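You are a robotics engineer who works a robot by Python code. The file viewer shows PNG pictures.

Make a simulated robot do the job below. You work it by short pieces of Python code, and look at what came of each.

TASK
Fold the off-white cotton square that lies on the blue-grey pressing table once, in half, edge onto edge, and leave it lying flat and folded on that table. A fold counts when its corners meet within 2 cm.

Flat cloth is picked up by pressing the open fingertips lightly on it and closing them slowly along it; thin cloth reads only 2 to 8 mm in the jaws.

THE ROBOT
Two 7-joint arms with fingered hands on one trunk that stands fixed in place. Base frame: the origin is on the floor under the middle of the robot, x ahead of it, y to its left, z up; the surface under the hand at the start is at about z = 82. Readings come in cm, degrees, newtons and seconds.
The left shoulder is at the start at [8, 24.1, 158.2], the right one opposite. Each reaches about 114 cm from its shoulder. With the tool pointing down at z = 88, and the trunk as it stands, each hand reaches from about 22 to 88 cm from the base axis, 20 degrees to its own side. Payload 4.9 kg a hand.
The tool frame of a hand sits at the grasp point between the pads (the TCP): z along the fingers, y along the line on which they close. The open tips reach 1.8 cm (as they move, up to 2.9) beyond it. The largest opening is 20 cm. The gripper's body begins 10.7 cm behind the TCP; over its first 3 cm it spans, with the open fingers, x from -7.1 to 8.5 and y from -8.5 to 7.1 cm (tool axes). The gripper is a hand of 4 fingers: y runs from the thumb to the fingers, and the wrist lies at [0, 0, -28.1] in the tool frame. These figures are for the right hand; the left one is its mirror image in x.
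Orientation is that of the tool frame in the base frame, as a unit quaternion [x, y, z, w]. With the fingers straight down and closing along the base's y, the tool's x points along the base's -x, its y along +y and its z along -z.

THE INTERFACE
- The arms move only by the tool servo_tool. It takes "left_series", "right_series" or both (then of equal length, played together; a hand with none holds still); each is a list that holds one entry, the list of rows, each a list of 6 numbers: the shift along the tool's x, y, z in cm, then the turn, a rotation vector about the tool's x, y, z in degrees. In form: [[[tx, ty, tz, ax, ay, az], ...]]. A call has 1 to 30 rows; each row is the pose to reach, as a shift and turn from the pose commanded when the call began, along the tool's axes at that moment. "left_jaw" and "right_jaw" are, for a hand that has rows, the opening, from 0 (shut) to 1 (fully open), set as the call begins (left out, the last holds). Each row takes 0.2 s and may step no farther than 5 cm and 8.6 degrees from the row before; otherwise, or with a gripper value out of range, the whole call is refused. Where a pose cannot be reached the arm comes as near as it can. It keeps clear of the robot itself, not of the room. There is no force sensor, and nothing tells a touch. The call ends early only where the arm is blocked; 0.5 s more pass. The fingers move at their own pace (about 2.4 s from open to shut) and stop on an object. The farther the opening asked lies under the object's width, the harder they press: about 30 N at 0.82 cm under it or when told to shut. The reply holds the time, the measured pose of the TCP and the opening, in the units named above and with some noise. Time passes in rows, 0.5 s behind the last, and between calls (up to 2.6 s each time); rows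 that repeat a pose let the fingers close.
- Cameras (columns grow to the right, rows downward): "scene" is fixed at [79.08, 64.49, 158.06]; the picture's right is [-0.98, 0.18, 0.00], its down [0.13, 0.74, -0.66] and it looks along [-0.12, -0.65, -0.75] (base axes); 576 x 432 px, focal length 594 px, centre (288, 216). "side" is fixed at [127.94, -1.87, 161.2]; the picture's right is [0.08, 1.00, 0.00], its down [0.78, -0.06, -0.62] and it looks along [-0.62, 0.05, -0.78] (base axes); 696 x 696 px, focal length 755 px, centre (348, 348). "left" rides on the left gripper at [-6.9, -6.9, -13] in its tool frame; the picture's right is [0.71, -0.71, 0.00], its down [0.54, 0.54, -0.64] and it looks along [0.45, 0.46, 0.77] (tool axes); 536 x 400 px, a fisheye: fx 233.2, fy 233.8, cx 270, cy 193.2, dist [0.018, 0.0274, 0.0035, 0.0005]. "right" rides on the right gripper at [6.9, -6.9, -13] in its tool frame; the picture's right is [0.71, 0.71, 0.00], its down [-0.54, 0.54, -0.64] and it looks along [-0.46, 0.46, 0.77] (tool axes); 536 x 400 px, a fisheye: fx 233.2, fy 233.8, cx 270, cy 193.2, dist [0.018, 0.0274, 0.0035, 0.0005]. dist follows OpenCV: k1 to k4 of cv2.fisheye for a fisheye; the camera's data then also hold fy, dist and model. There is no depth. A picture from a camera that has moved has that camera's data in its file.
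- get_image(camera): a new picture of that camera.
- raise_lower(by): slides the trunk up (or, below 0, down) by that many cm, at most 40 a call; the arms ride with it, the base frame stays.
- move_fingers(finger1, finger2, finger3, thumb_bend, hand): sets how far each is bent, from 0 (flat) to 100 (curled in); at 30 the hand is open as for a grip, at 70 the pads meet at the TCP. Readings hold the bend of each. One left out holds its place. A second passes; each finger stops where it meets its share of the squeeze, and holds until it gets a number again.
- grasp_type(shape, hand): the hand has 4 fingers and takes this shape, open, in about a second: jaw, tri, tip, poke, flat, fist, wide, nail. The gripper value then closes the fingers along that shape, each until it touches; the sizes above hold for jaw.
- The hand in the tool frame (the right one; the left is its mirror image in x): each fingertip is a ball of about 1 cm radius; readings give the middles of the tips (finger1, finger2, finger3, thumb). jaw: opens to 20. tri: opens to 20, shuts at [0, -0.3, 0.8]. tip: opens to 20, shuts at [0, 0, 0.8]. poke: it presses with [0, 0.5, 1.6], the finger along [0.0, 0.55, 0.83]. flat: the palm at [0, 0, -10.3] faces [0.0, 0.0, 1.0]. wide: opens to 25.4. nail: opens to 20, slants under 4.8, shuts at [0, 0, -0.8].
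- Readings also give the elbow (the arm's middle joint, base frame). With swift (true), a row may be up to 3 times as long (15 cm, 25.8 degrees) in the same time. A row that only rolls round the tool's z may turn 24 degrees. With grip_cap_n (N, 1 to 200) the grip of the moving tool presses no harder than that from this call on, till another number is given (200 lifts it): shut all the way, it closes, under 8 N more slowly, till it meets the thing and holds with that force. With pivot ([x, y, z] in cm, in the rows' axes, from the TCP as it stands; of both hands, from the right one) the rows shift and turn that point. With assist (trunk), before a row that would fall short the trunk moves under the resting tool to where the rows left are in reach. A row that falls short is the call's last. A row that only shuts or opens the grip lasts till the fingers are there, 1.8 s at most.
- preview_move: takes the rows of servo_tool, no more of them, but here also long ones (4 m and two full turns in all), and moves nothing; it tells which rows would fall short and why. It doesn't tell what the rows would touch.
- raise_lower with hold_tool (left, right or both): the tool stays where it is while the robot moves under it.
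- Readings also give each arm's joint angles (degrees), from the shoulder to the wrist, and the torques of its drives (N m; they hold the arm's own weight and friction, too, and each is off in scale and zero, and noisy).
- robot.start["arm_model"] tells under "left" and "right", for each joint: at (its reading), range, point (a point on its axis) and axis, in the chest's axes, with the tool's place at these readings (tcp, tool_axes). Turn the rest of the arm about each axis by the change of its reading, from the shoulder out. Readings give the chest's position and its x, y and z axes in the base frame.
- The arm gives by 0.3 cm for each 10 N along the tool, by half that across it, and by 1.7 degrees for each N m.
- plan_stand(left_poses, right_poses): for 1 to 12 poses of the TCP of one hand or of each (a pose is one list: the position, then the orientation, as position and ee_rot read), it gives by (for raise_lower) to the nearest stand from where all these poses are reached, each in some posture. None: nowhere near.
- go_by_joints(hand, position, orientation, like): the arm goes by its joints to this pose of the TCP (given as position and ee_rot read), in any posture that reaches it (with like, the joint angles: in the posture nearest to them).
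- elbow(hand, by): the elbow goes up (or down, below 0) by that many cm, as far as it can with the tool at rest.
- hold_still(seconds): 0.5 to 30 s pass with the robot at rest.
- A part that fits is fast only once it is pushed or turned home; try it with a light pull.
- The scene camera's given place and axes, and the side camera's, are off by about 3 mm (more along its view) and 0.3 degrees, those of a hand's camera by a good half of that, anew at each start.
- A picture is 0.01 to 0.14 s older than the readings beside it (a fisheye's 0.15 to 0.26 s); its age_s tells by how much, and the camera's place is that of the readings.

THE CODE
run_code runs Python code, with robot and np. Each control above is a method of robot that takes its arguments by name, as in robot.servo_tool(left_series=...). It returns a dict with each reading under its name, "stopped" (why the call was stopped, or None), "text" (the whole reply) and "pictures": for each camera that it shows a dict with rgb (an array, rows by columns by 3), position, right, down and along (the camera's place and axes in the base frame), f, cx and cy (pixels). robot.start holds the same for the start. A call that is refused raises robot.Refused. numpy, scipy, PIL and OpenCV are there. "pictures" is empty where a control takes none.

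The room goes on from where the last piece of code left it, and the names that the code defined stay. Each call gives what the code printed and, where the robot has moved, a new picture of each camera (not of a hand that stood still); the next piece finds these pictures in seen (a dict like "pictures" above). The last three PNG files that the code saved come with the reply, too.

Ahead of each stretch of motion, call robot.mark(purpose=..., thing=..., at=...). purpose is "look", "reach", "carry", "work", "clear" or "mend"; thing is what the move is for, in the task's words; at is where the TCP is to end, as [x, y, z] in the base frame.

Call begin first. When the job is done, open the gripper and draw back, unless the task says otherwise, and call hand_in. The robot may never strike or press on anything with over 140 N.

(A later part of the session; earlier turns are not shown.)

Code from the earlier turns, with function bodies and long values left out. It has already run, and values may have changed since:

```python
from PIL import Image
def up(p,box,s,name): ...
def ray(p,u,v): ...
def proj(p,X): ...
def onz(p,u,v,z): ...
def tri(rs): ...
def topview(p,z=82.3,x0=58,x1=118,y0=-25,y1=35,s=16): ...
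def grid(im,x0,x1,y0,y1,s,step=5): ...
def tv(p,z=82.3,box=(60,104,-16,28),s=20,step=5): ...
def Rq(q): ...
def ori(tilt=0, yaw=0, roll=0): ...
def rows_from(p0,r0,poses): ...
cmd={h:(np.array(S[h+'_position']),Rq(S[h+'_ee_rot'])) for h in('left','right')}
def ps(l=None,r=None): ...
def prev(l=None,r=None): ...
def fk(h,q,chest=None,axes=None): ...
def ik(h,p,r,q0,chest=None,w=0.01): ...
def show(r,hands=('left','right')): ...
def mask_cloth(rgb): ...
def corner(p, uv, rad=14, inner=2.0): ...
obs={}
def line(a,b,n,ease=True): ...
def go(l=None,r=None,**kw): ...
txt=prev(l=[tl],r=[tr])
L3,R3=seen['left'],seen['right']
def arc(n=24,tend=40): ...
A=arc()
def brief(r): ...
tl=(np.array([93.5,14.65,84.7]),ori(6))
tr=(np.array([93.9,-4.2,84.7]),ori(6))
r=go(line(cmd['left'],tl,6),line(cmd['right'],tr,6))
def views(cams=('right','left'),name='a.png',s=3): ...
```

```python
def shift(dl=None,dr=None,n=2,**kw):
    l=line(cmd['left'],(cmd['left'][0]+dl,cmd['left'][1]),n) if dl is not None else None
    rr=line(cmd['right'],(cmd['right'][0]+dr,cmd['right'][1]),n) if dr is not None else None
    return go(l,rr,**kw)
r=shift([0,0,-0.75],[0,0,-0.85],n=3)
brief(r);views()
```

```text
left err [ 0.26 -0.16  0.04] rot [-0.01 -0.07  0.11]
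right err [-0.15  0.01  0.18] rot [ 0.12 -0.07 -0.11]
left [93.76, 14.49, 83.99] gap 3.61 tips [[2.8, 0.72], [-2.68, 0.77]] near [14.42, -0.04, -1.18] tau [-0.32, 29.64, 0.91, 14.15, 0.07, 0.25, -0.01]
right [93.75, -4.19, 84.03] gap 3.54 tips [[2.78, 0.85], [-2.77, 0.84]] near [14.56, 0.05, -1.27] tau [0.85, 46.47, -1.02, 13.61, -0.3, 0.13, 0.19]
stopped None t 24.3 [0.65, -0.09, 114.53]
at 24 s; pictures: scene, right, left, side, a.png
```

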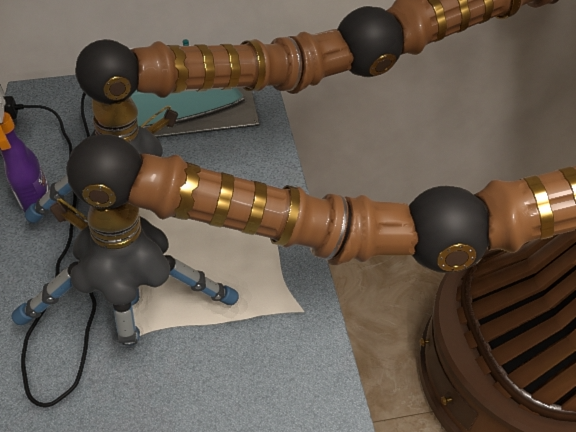

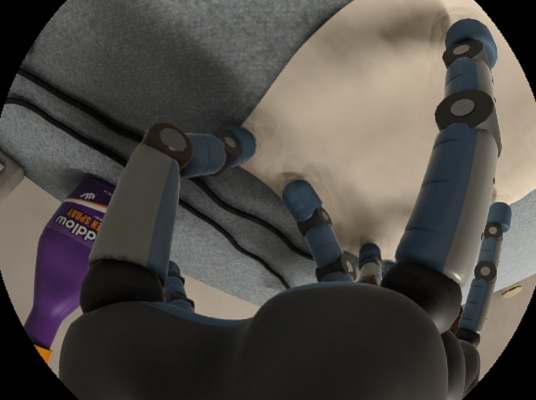

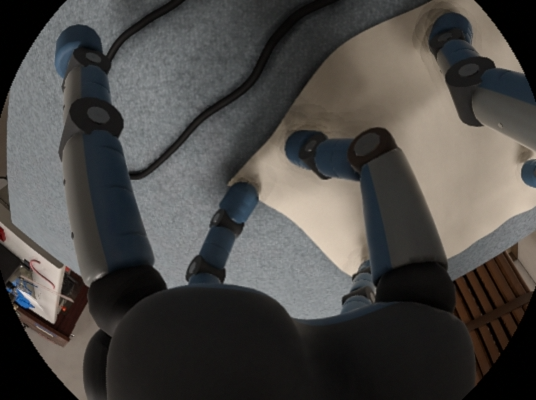

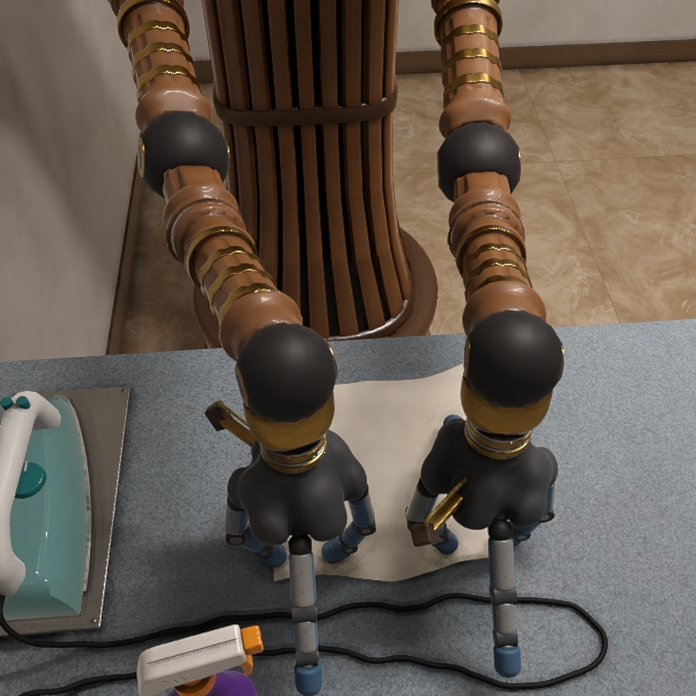

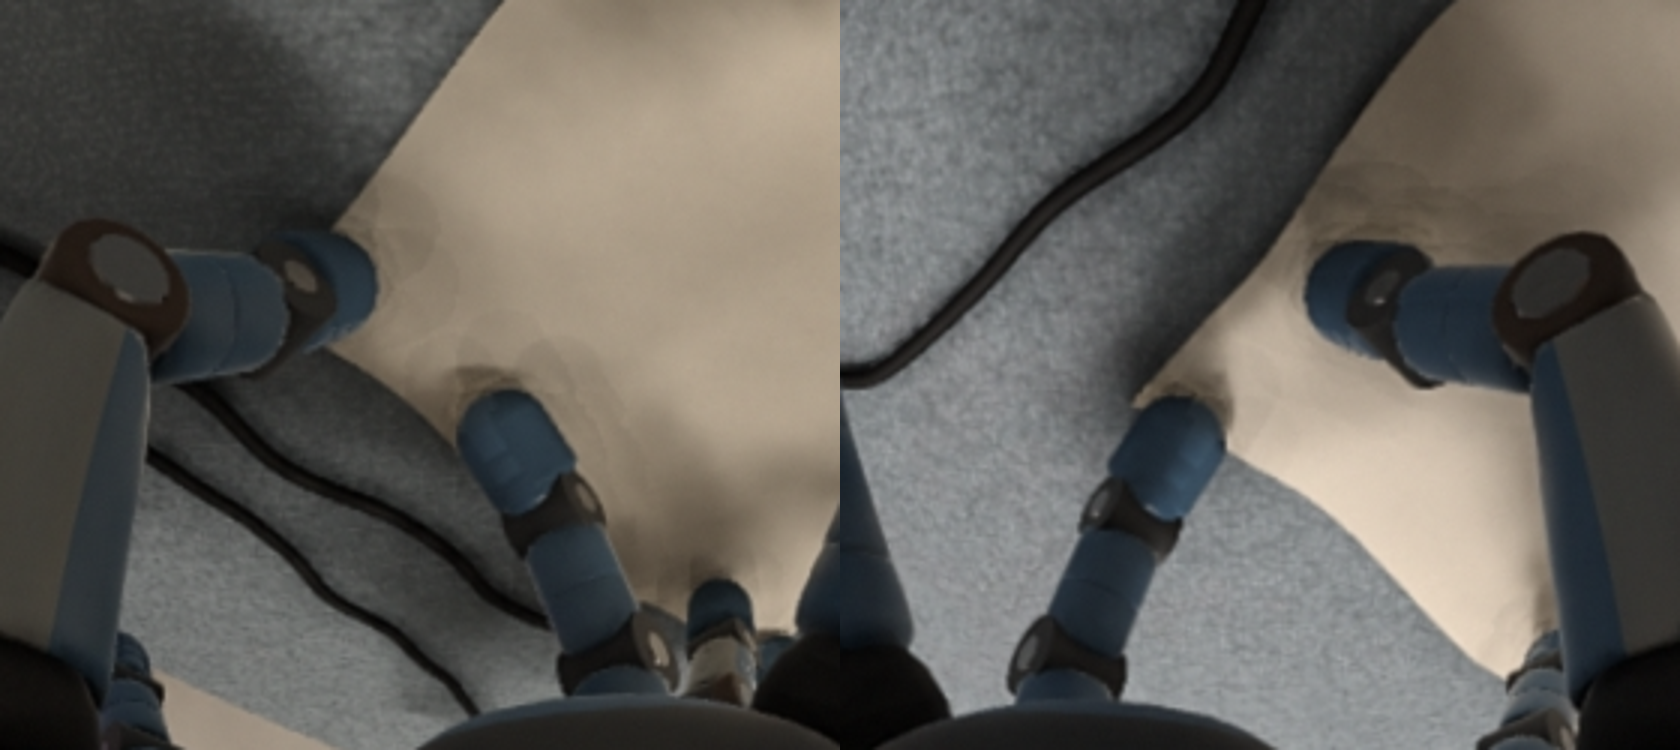

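```python
r=shift([0,0,-0.2],[0,0,-0.33],n=2)
brief(r);views()
```

```text
left err [ 0.23 -0.12  0.21] rot [-0.01 -0.19  0.11]
right err [-0.02  0.18  0.46] rot [ 0.12 -0.19 -0.11]
left [93.73, 14.53, 83.96] gap 3.71 tips [[2.8, 0.72], [-2.85, 0.75]] near [14.42, -0.04, -1.18] tau [0.48, 27.86, 1.13, 12.66, 0.13, 0.02, -0.06]
right [93.88, -4.02, 83.98] gap 3.61 tips [[2.78, 0.85], [-2.71, 0.81]] near [14.56, 0.05, -1.27] tau [1.74, 42.51, -0.1, 11.7, -0.48, 0.15, 0.21]
stopped None t 25.0 [0.7, -0.0, 114.42]
at 25 s; pictures: scene, side, a.png
```

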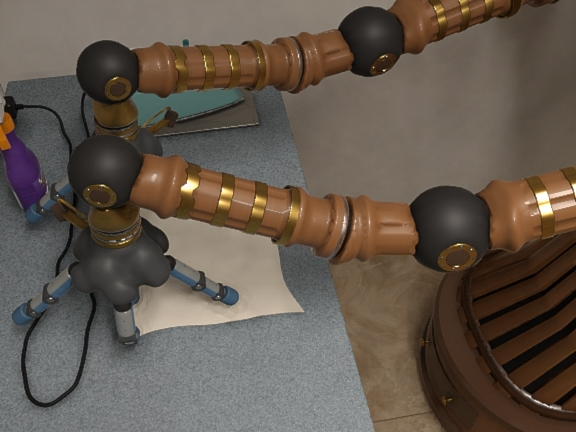

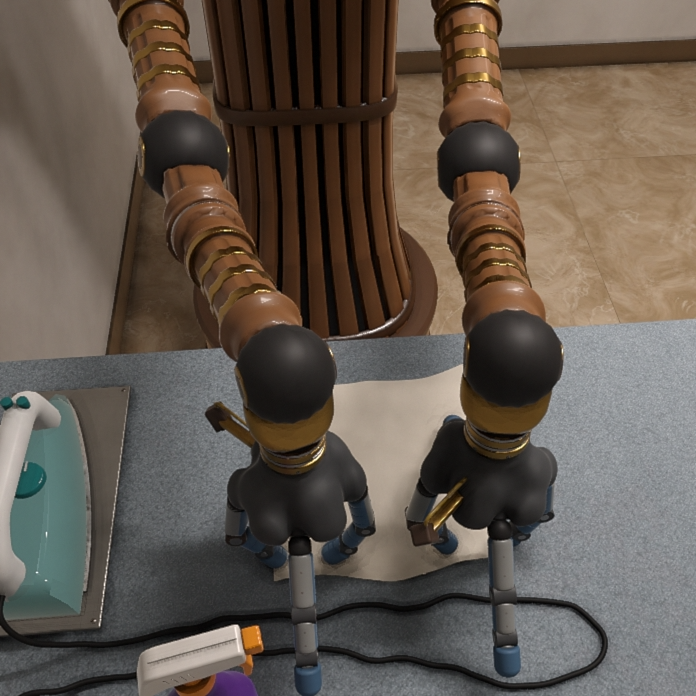

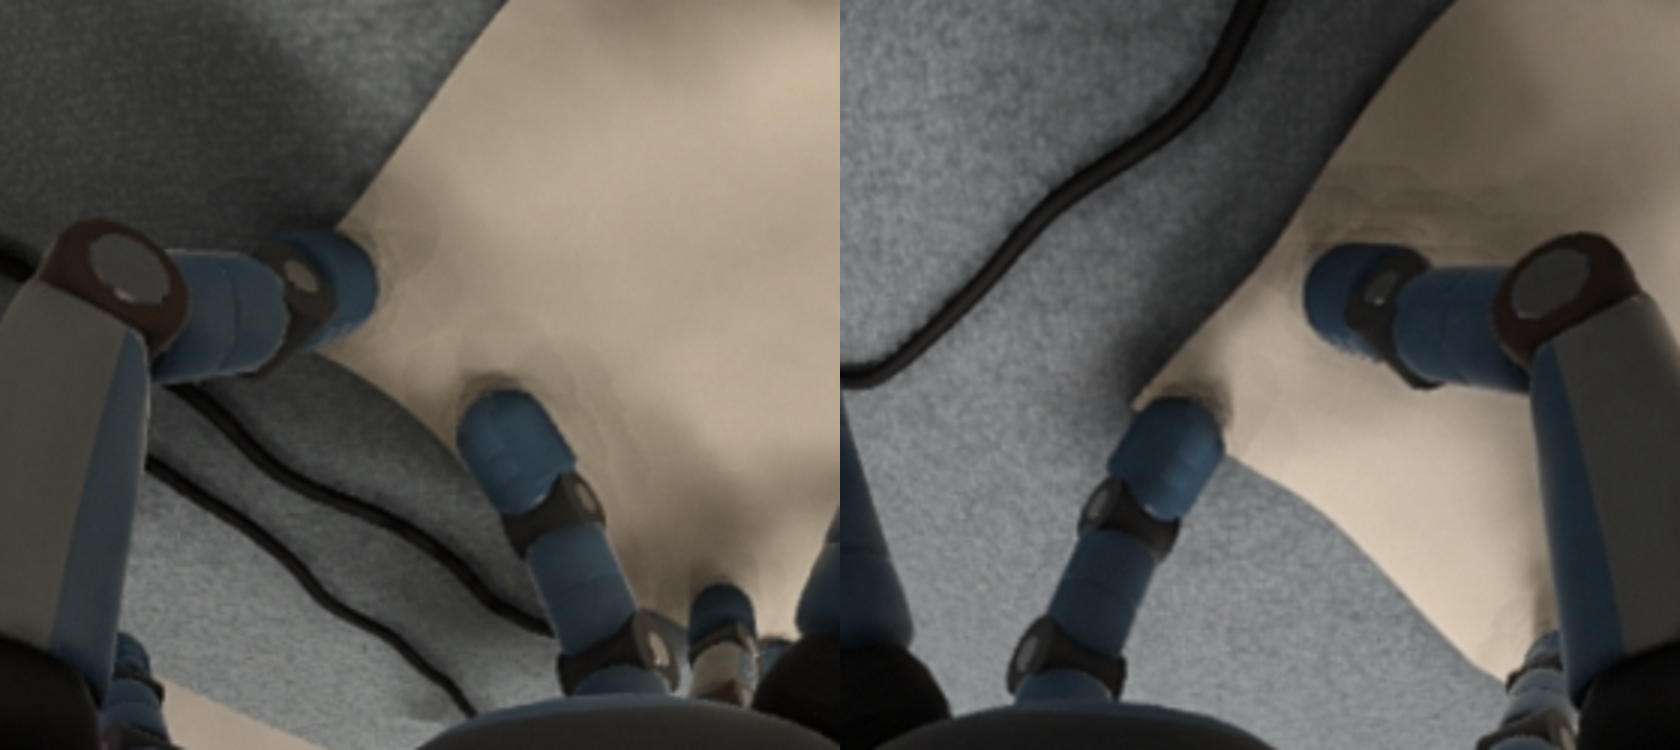

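```python
robot.mark(purpose='reach',thing='off-white cotton square (pinch the far corners)',at=[93.9,-2.5,83.9])
r=shift([0,-0.4,0],[0,0.4,0],n=2)
r=shift([0,-0.4,0],[0,0.4,0],n=2,left_jaw=0.135,right_jaw=0.135)
brief(r)
r=shift([0,-0.4,0],[0,0.4,0],n=2,left_jaw=0.09,right_jaw=0.09)
brief(r);views()
```

```text
left err [0.26 0.15 0.29] rot [ 0.34 -0.07  0.13]
right err [ 0.04 -0.09  0.52] rot [-0.11 -0.07 -0.12]
left err [0.21 0.1  0.03] rot [-0.11  0.27 -0.01]
right err [0.04 0.05 0.2 ] rot [0.   0.27 0.  ]
left [93.71, 13.95, 83.78] gap 1.55 tips [[1.79, 0.68], [-1.97, 0.64]] near [14.0, 0.02, -0.82] tau [0.04, 28.71, 0.42, 13.2, -0.04, 0.14, 0.0]
right [93.94, -3.35, 83.72] gap 2.33 tips [[0.72, -0.1], [-1.28, 0.26]] near [13.67, 0.07, -0.61] tau [0.52, 44.8, -1.08, 13.65, -0.39, 0.73, 0.07]
stopped None t 26.9 [0.74, 0.01, 114.41]
left err [ 0.23  0.06 -0.07] rot [0.11 0.38 0.01]
right err [0.07 0.05 0.46] rot [0.   0.04 0.  ]
left [93.73, 13.51, 83.68] gap 1.7 tips [[0.53, -0.15], [-0.8, 0.19]] near [13.84, 0.06, -0.73] tau [-0.49, 30.34, 1.32, 14.84, -0.03, 0.55, -0.05]
right [93.97, -2.95, 83.98] gap 1.81 tips [[1.81, 0.7], [-1.77, 0.7]] near [14.63, -0.01, -1.43] tau [0.94, 42.84, -1.19, 12.2, -0.5, 0.02, 0.29]
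stopped None t 27.9 [0.73, -0.0, 114.41]
at 29 s; pictures: scene, right, left, side, a.png
```

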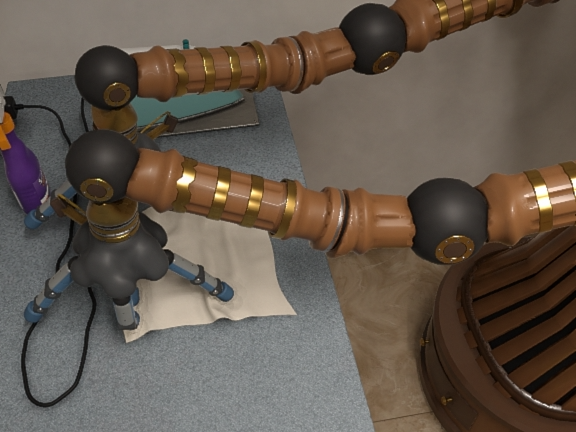

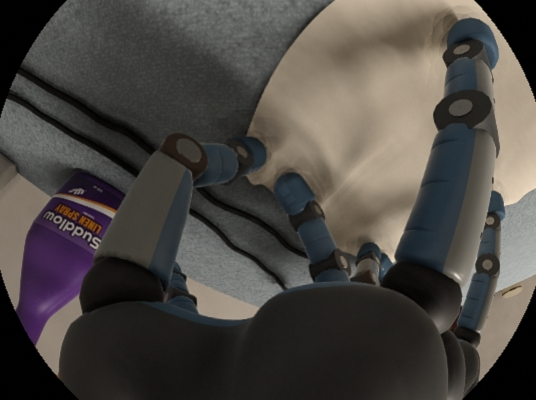

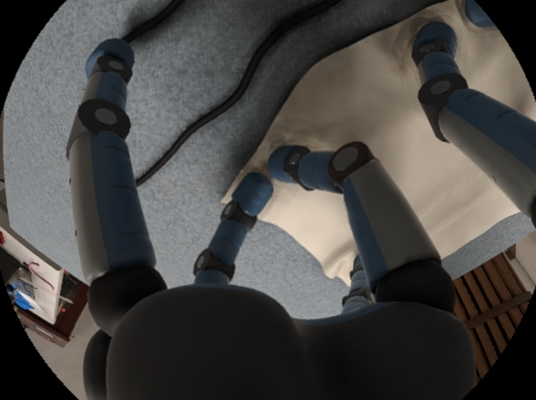

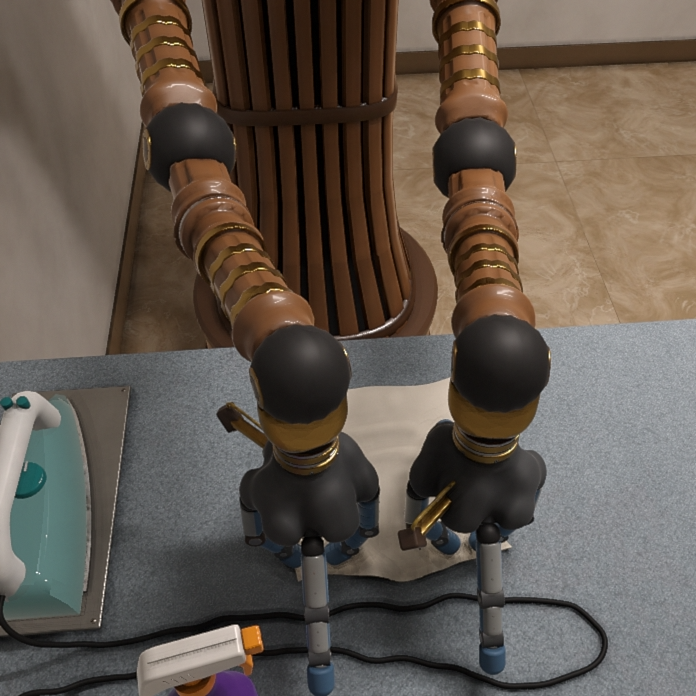

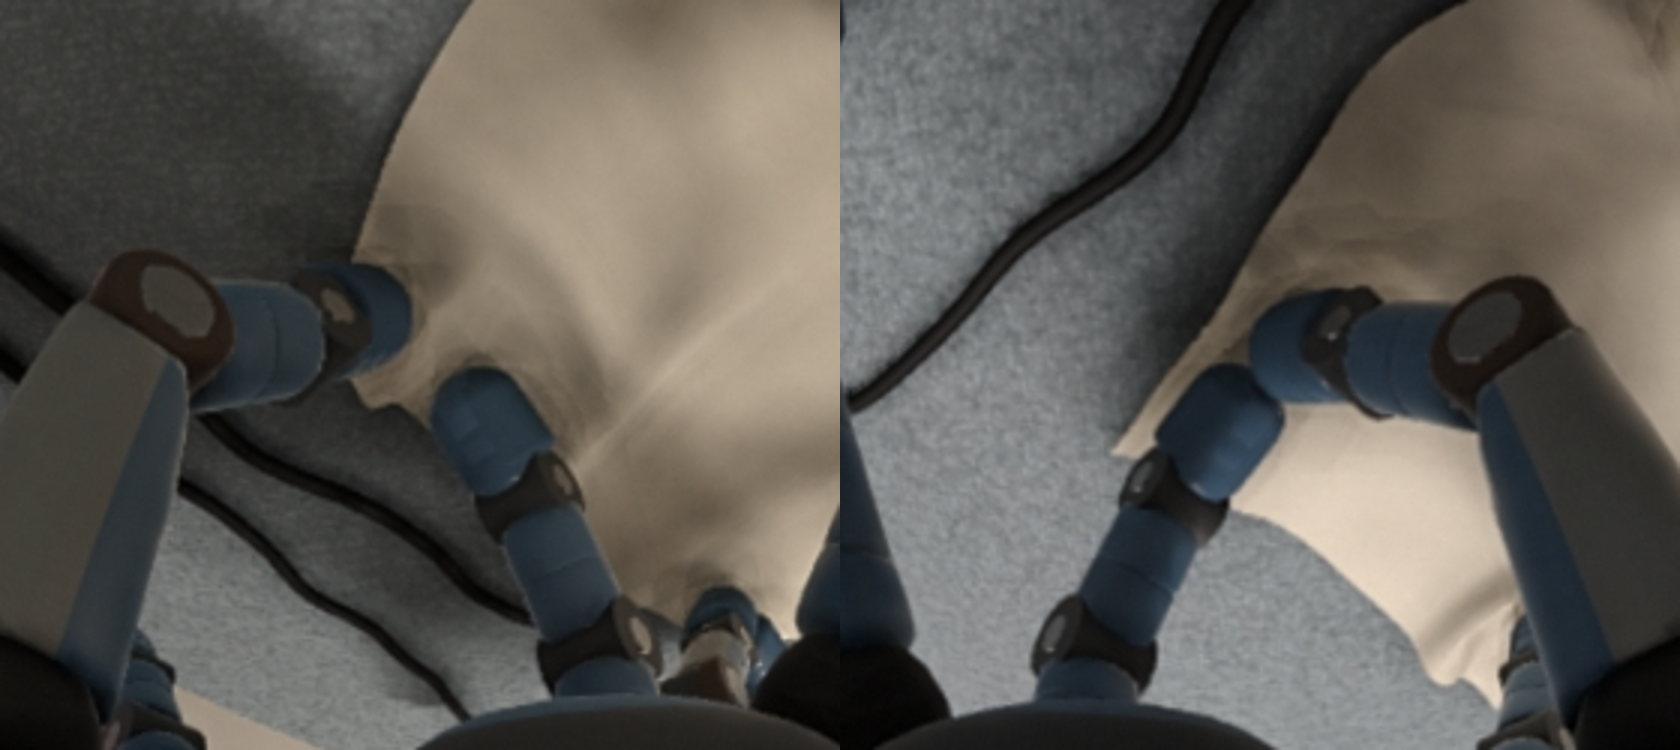

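```python
g=robot.get_image(camera='scene');print(g['text'])
up(g['pictures']['scene'],(0,170,330,370),5,'a.png')
g2=robot.get_image(camera='side');up(g2['pictures']['side'],(220,360,570,696),4,'b.png')
g3=robot.get_image(camera='left');up(g3['pictures']['left'],(0,0,536,320),3,'c.png')
print(r['text'])
```

```text
taken
time: 27.9
left_position: [93.73, 13.51, 83.68]
left_ee_rot: [0.0, 0.999, 0.001, 0.049]
left_finger_gap: 1.7
left_shape: tip
left_bend: [14.0, 74.0, 11.0, 81.0]
left_fingertips: [[-13.26, 0.07, -0.32], [0.05, 0.53, -0.15], [13.84, 0.06, -0.73], [-0.03, -0.8, 0.19]]
left_joint angles: [-4.9, 67.9, -7.1, 43.0, 5.8, -104.7, 99.7]
left_joint torques: [-0.49, 30.34, 1.32, 14.84, -0.03, 0.55, -0.05]
left_elbow: [50.78, 19.71, 101.38]
right_position: [93.97, -2.95, 83.98]
right_ee_rot: [0.0, 0.999, 0.0, 0.052]
right_finger_gap: 1.81
right_shape: tip
right_bend: [0.0, 67.0, 0.0, 66.0]
right_fingertips: [[14.63, -0.01, -1.43], [-0.02, 1.81, 0.7], [-14.06, 0.05, -0.88], [0.03, -1.77, 0.7]]
right_joint angles: [-10.3, 73.9, -15.5, 31.7, 13.4, -98.4, -71.7]
right_joint torques: [0.94, 42.84, -1.19, 12.2, -0.5, 0.02, 0.29]
right_elbow: [51.24, -15.09, 106.04]
left joints allow a turn about the tool's z of: [280.0, -80.0]
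right joints allow a turn about the tool's z of: [250.0, -100.0]
trunk travel left (down, up): [-16.2, 67.8]
chest position: [0.73, -0.0, 114.41]
chest axes: [[1.0, 0.0002, -0.0059], [-0.0002, 1.0, -0.0004], [0.0059, 0.0004, 1.0]]
at 29 s; pictures: a.png, b.png, c.png
```

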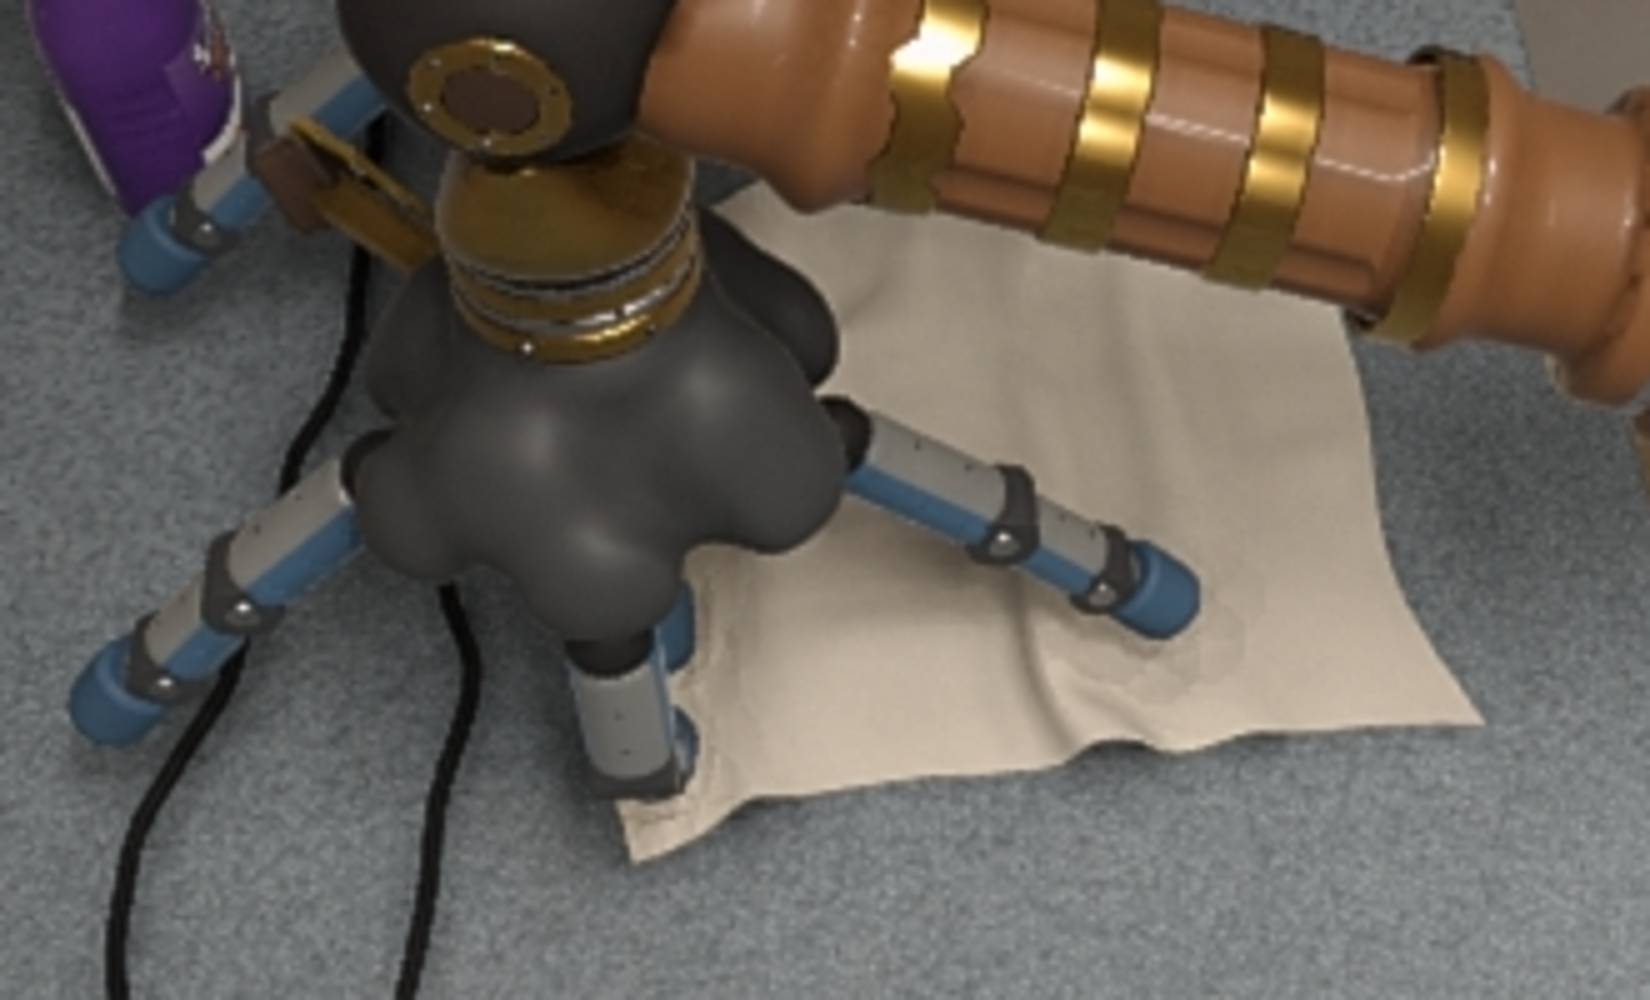

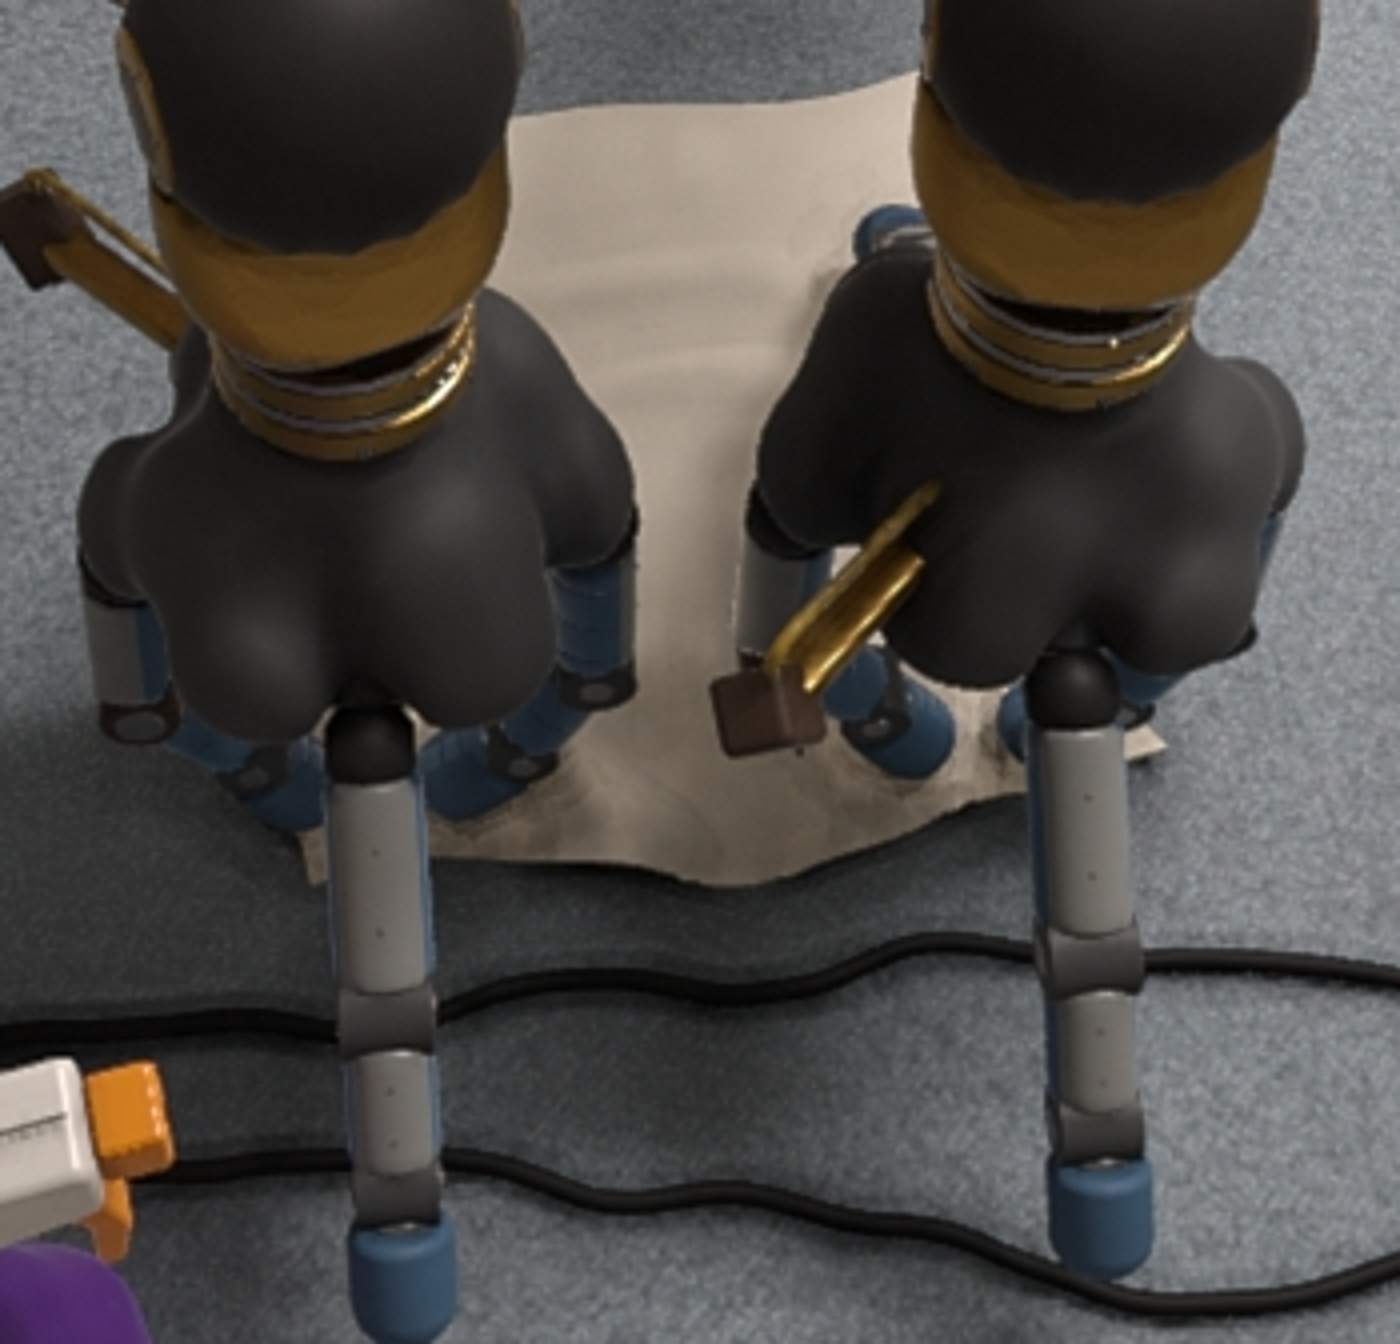

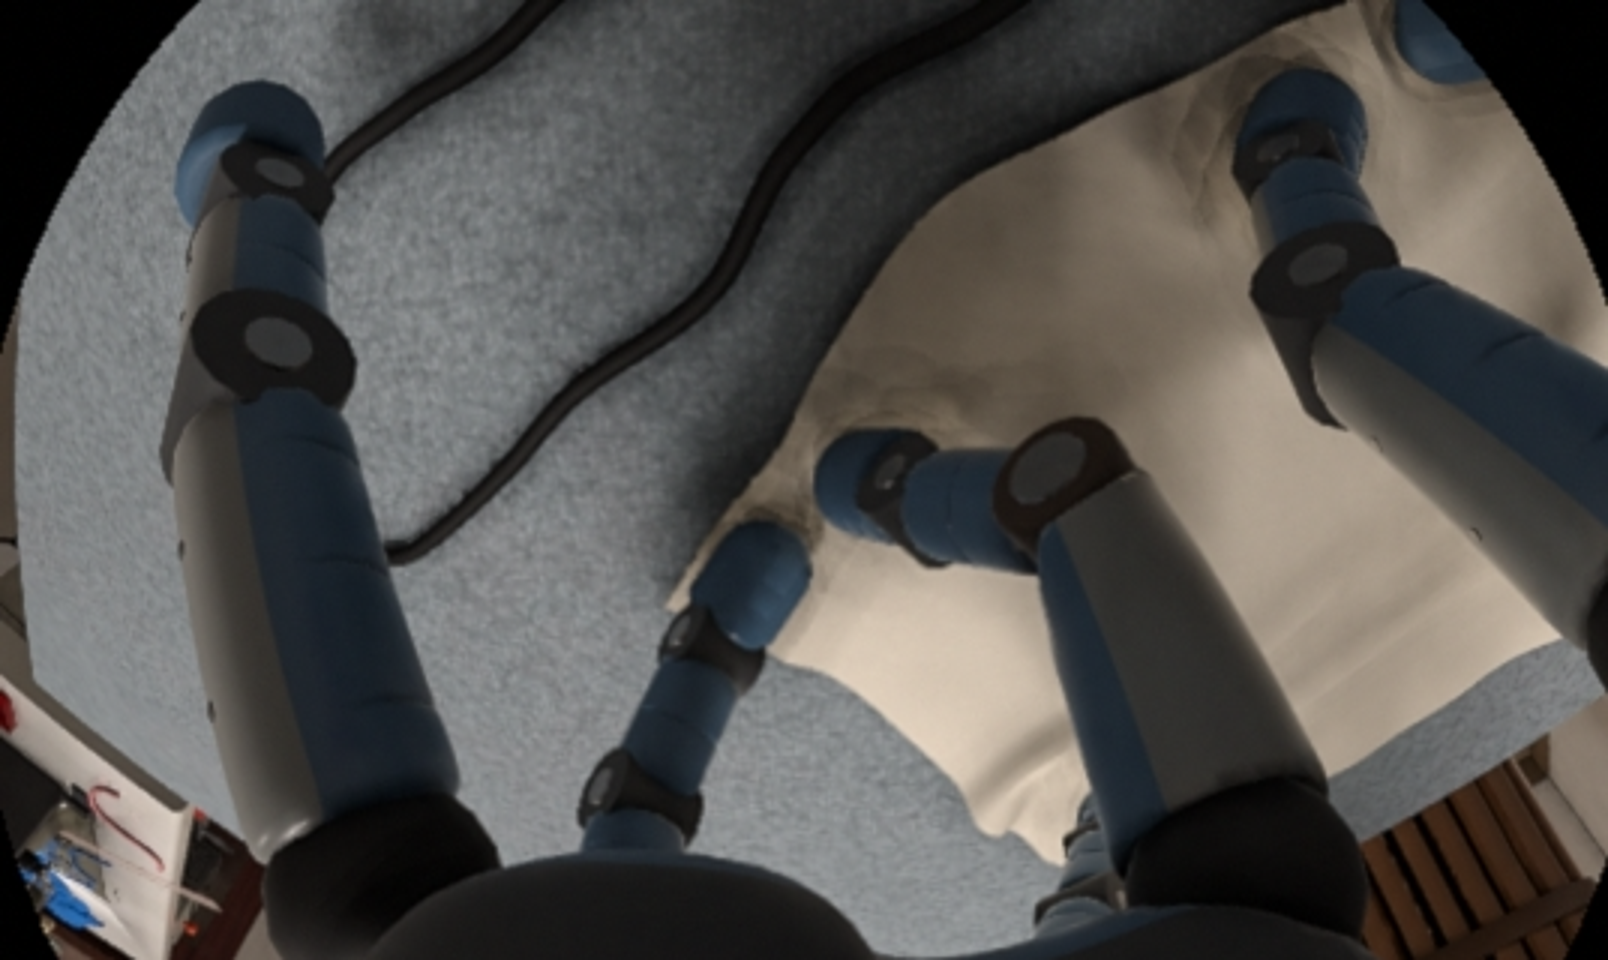

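```python
robot.mark(purpose='mend',thing='off-white cotton square (left corner slipped from the pinch)',at=[93.5,14.0,84.9])
l=line(cmd['left'],(np.array([93.5,13.6,84.8]),ori(4)),3);l+=line(l[-1],(np.array([93.5,14.2,84.9]),ori(3)),3)
rr=line(cmd['right'],(cmd['right'][0]+[0,0.45,0],cmd['right'][1]),6)
r=go(l,rr,right_jaw=0.0,grip_cap_n=7)
brief(r);print(r['left_bend'],r['right_bend']);views()
```

```text
left err [ 0.23 -0.02 -0.15] rot [-0.   -0.32  0.11]
right err [ 0.11 -0.16  0.82] rot [ 0.01 -0.07 -0.11]
left [93.73, 14.18, 84.75] gap 1.75 tips [[1.83, 0.78], [-1.89, 0.77]] near [14.62, 0.0, -1.31] tau [0.22, 31.69, 0.74, 15.35, -0.03, 0.13, -0.01]
right [94.01, -2.71, 84.34] gap 0.0 tips [[0.75, 1.18], [-1.12, 1.06]] near [13.0, 0.04, -0.11] tau [-2.93, 35.65, -0.62, 9.22, 0.43, 0.53, 0.21]
stopped None t 30.6 [0.66, -0.03, 114.41]
[0.0, 66.0, 0.0, 66.0] [17.0, 68.0, 16.0, 70.0]
at 31 s; pictures: scene, right, left, side, a.png
```

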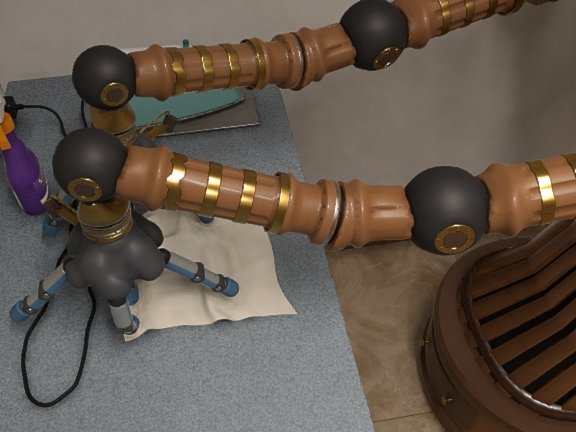

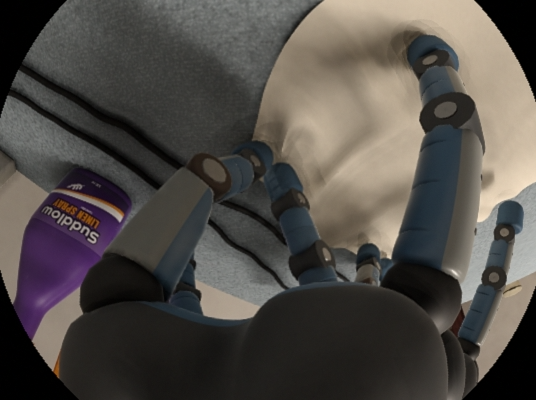

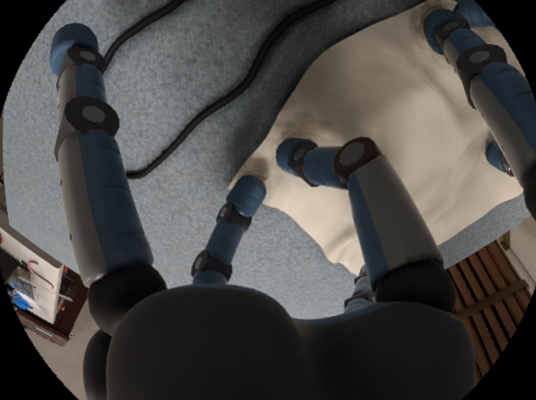

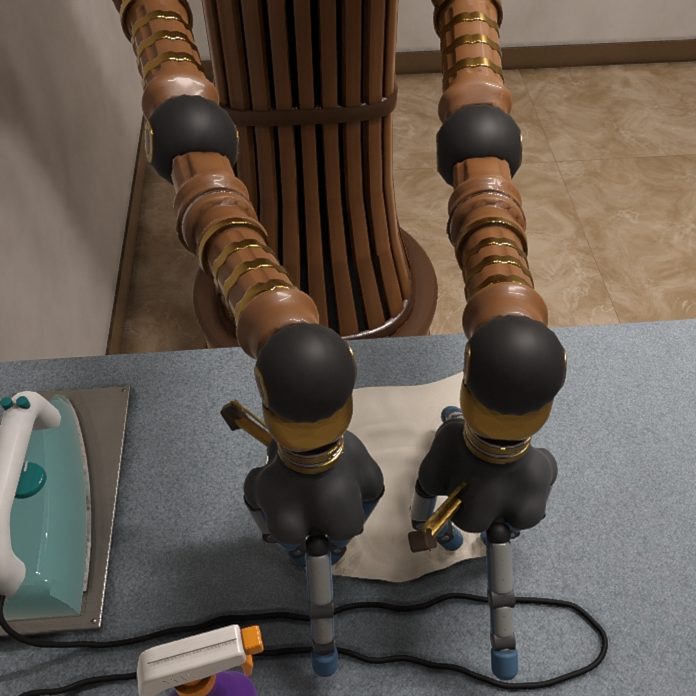

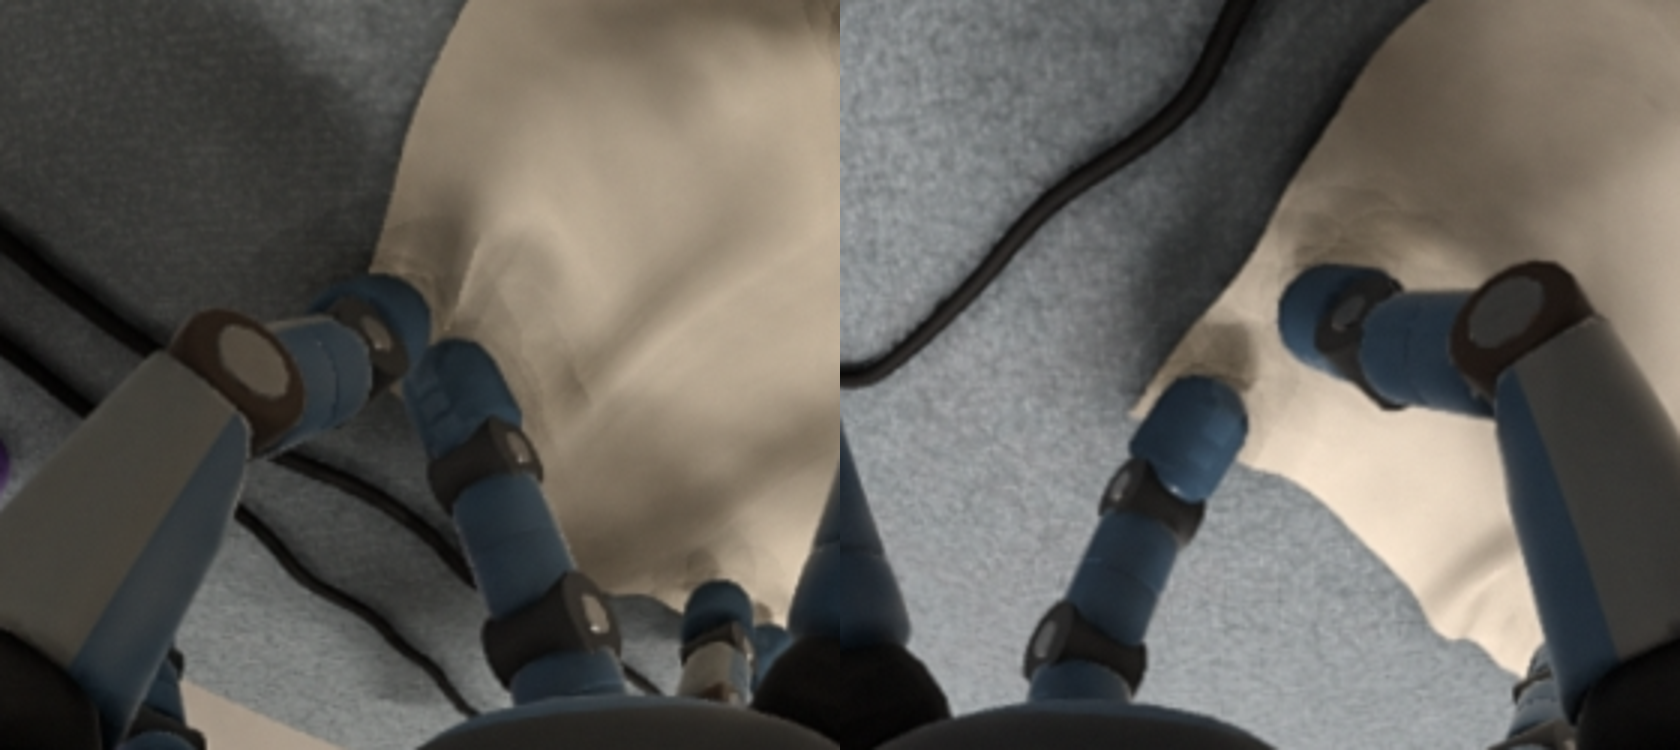

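```python
print(r['text'])
def avg(c,n=4):
    ps_=[robot.get_image(camera=c)['pictures'][c] for _ in range(n)]
    p=dict(ps_[-1]);p['rgb']=np.mean([q['rgb'] for q in ps_],0).astype('u1');return p
def upg(p,box,s,name,gam=0.7):
    q=dict(p);q['rgb']=(255*(p['rgb']/255.)**gam).astype('u1');up(q,box,s,name)
pr=avg('right');upg(pr,(200,90,360,240),8,'a.png')
pl=avg('left');upg(pl,(380,0,536,110),8,'b.png')
psd=avg('side');upg(psd,(260,480,400,620),8,'c.png')
```

```text
time: 30.6
left_position: [93.73, 14.18, 84.75]
left_ee_rot: [-0.001, 1.0, 0.0, 0.029]
left_finger_gap: 1.75
left_shape: tip
left_bend: [0.0, 66.0, 0.0, 66.0]
left_fingertips: [[-14.62, -0.03, -1.33], [0.09, 1.83, 0.78], [14.62, 0.0, -1.31], [0.03, -1.89, 0.77]]
left_joint angles: [-4.7, 71.2, -6.7, 37.6, 6.1, -105.0, 98.9]
left_joint torques: [0.22, 31.69, 0.74, 15.35, -0.03, 0.13, -0.01]
left_elbow: [51.49, 20.13, 104.03]
right_position: [94.01, -2.71, 84.34]
right_ee_rot: [0.001, 0.999, 0.0, 0.053]
right_finger_gap: 0.0
right_shape: tip
right_bend: [17.0, 68.0, 16.0, 70.0]
right_fingertips: [[13.0, 0.04, -0.11], [-0.01, 0.75, 1.18], [-12.96, 0.02, -0.05], [0.06, -1.12, 1.06]]
right_joint angles: [-10.7, 74.7, -15.5, 30.3, 13.4, -97.9, -71.6]
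right_joint torques: [-2.93, 35.65, -0.62, 9.22, 0.43, 0.53, 0.21]
right_elbow: [51.34, -14.85, 106.33]
left joints allow a turn about the tool's z of: [280.0, -80.0]
right joints allow a turn about the tool's z of: [250.0, -100.0]
trunk travel left (down, up): [-16.2, 67.8]
chest position: [0.66, -0.03, 114.41]
chest axes: [[1.0, -0.0002, -0.0053], [0.0002, 1.0, -0.0001], [0.0053, 0.0001, 1.0]]
at 38 s; pictures: a.png, b.png, c.png
```

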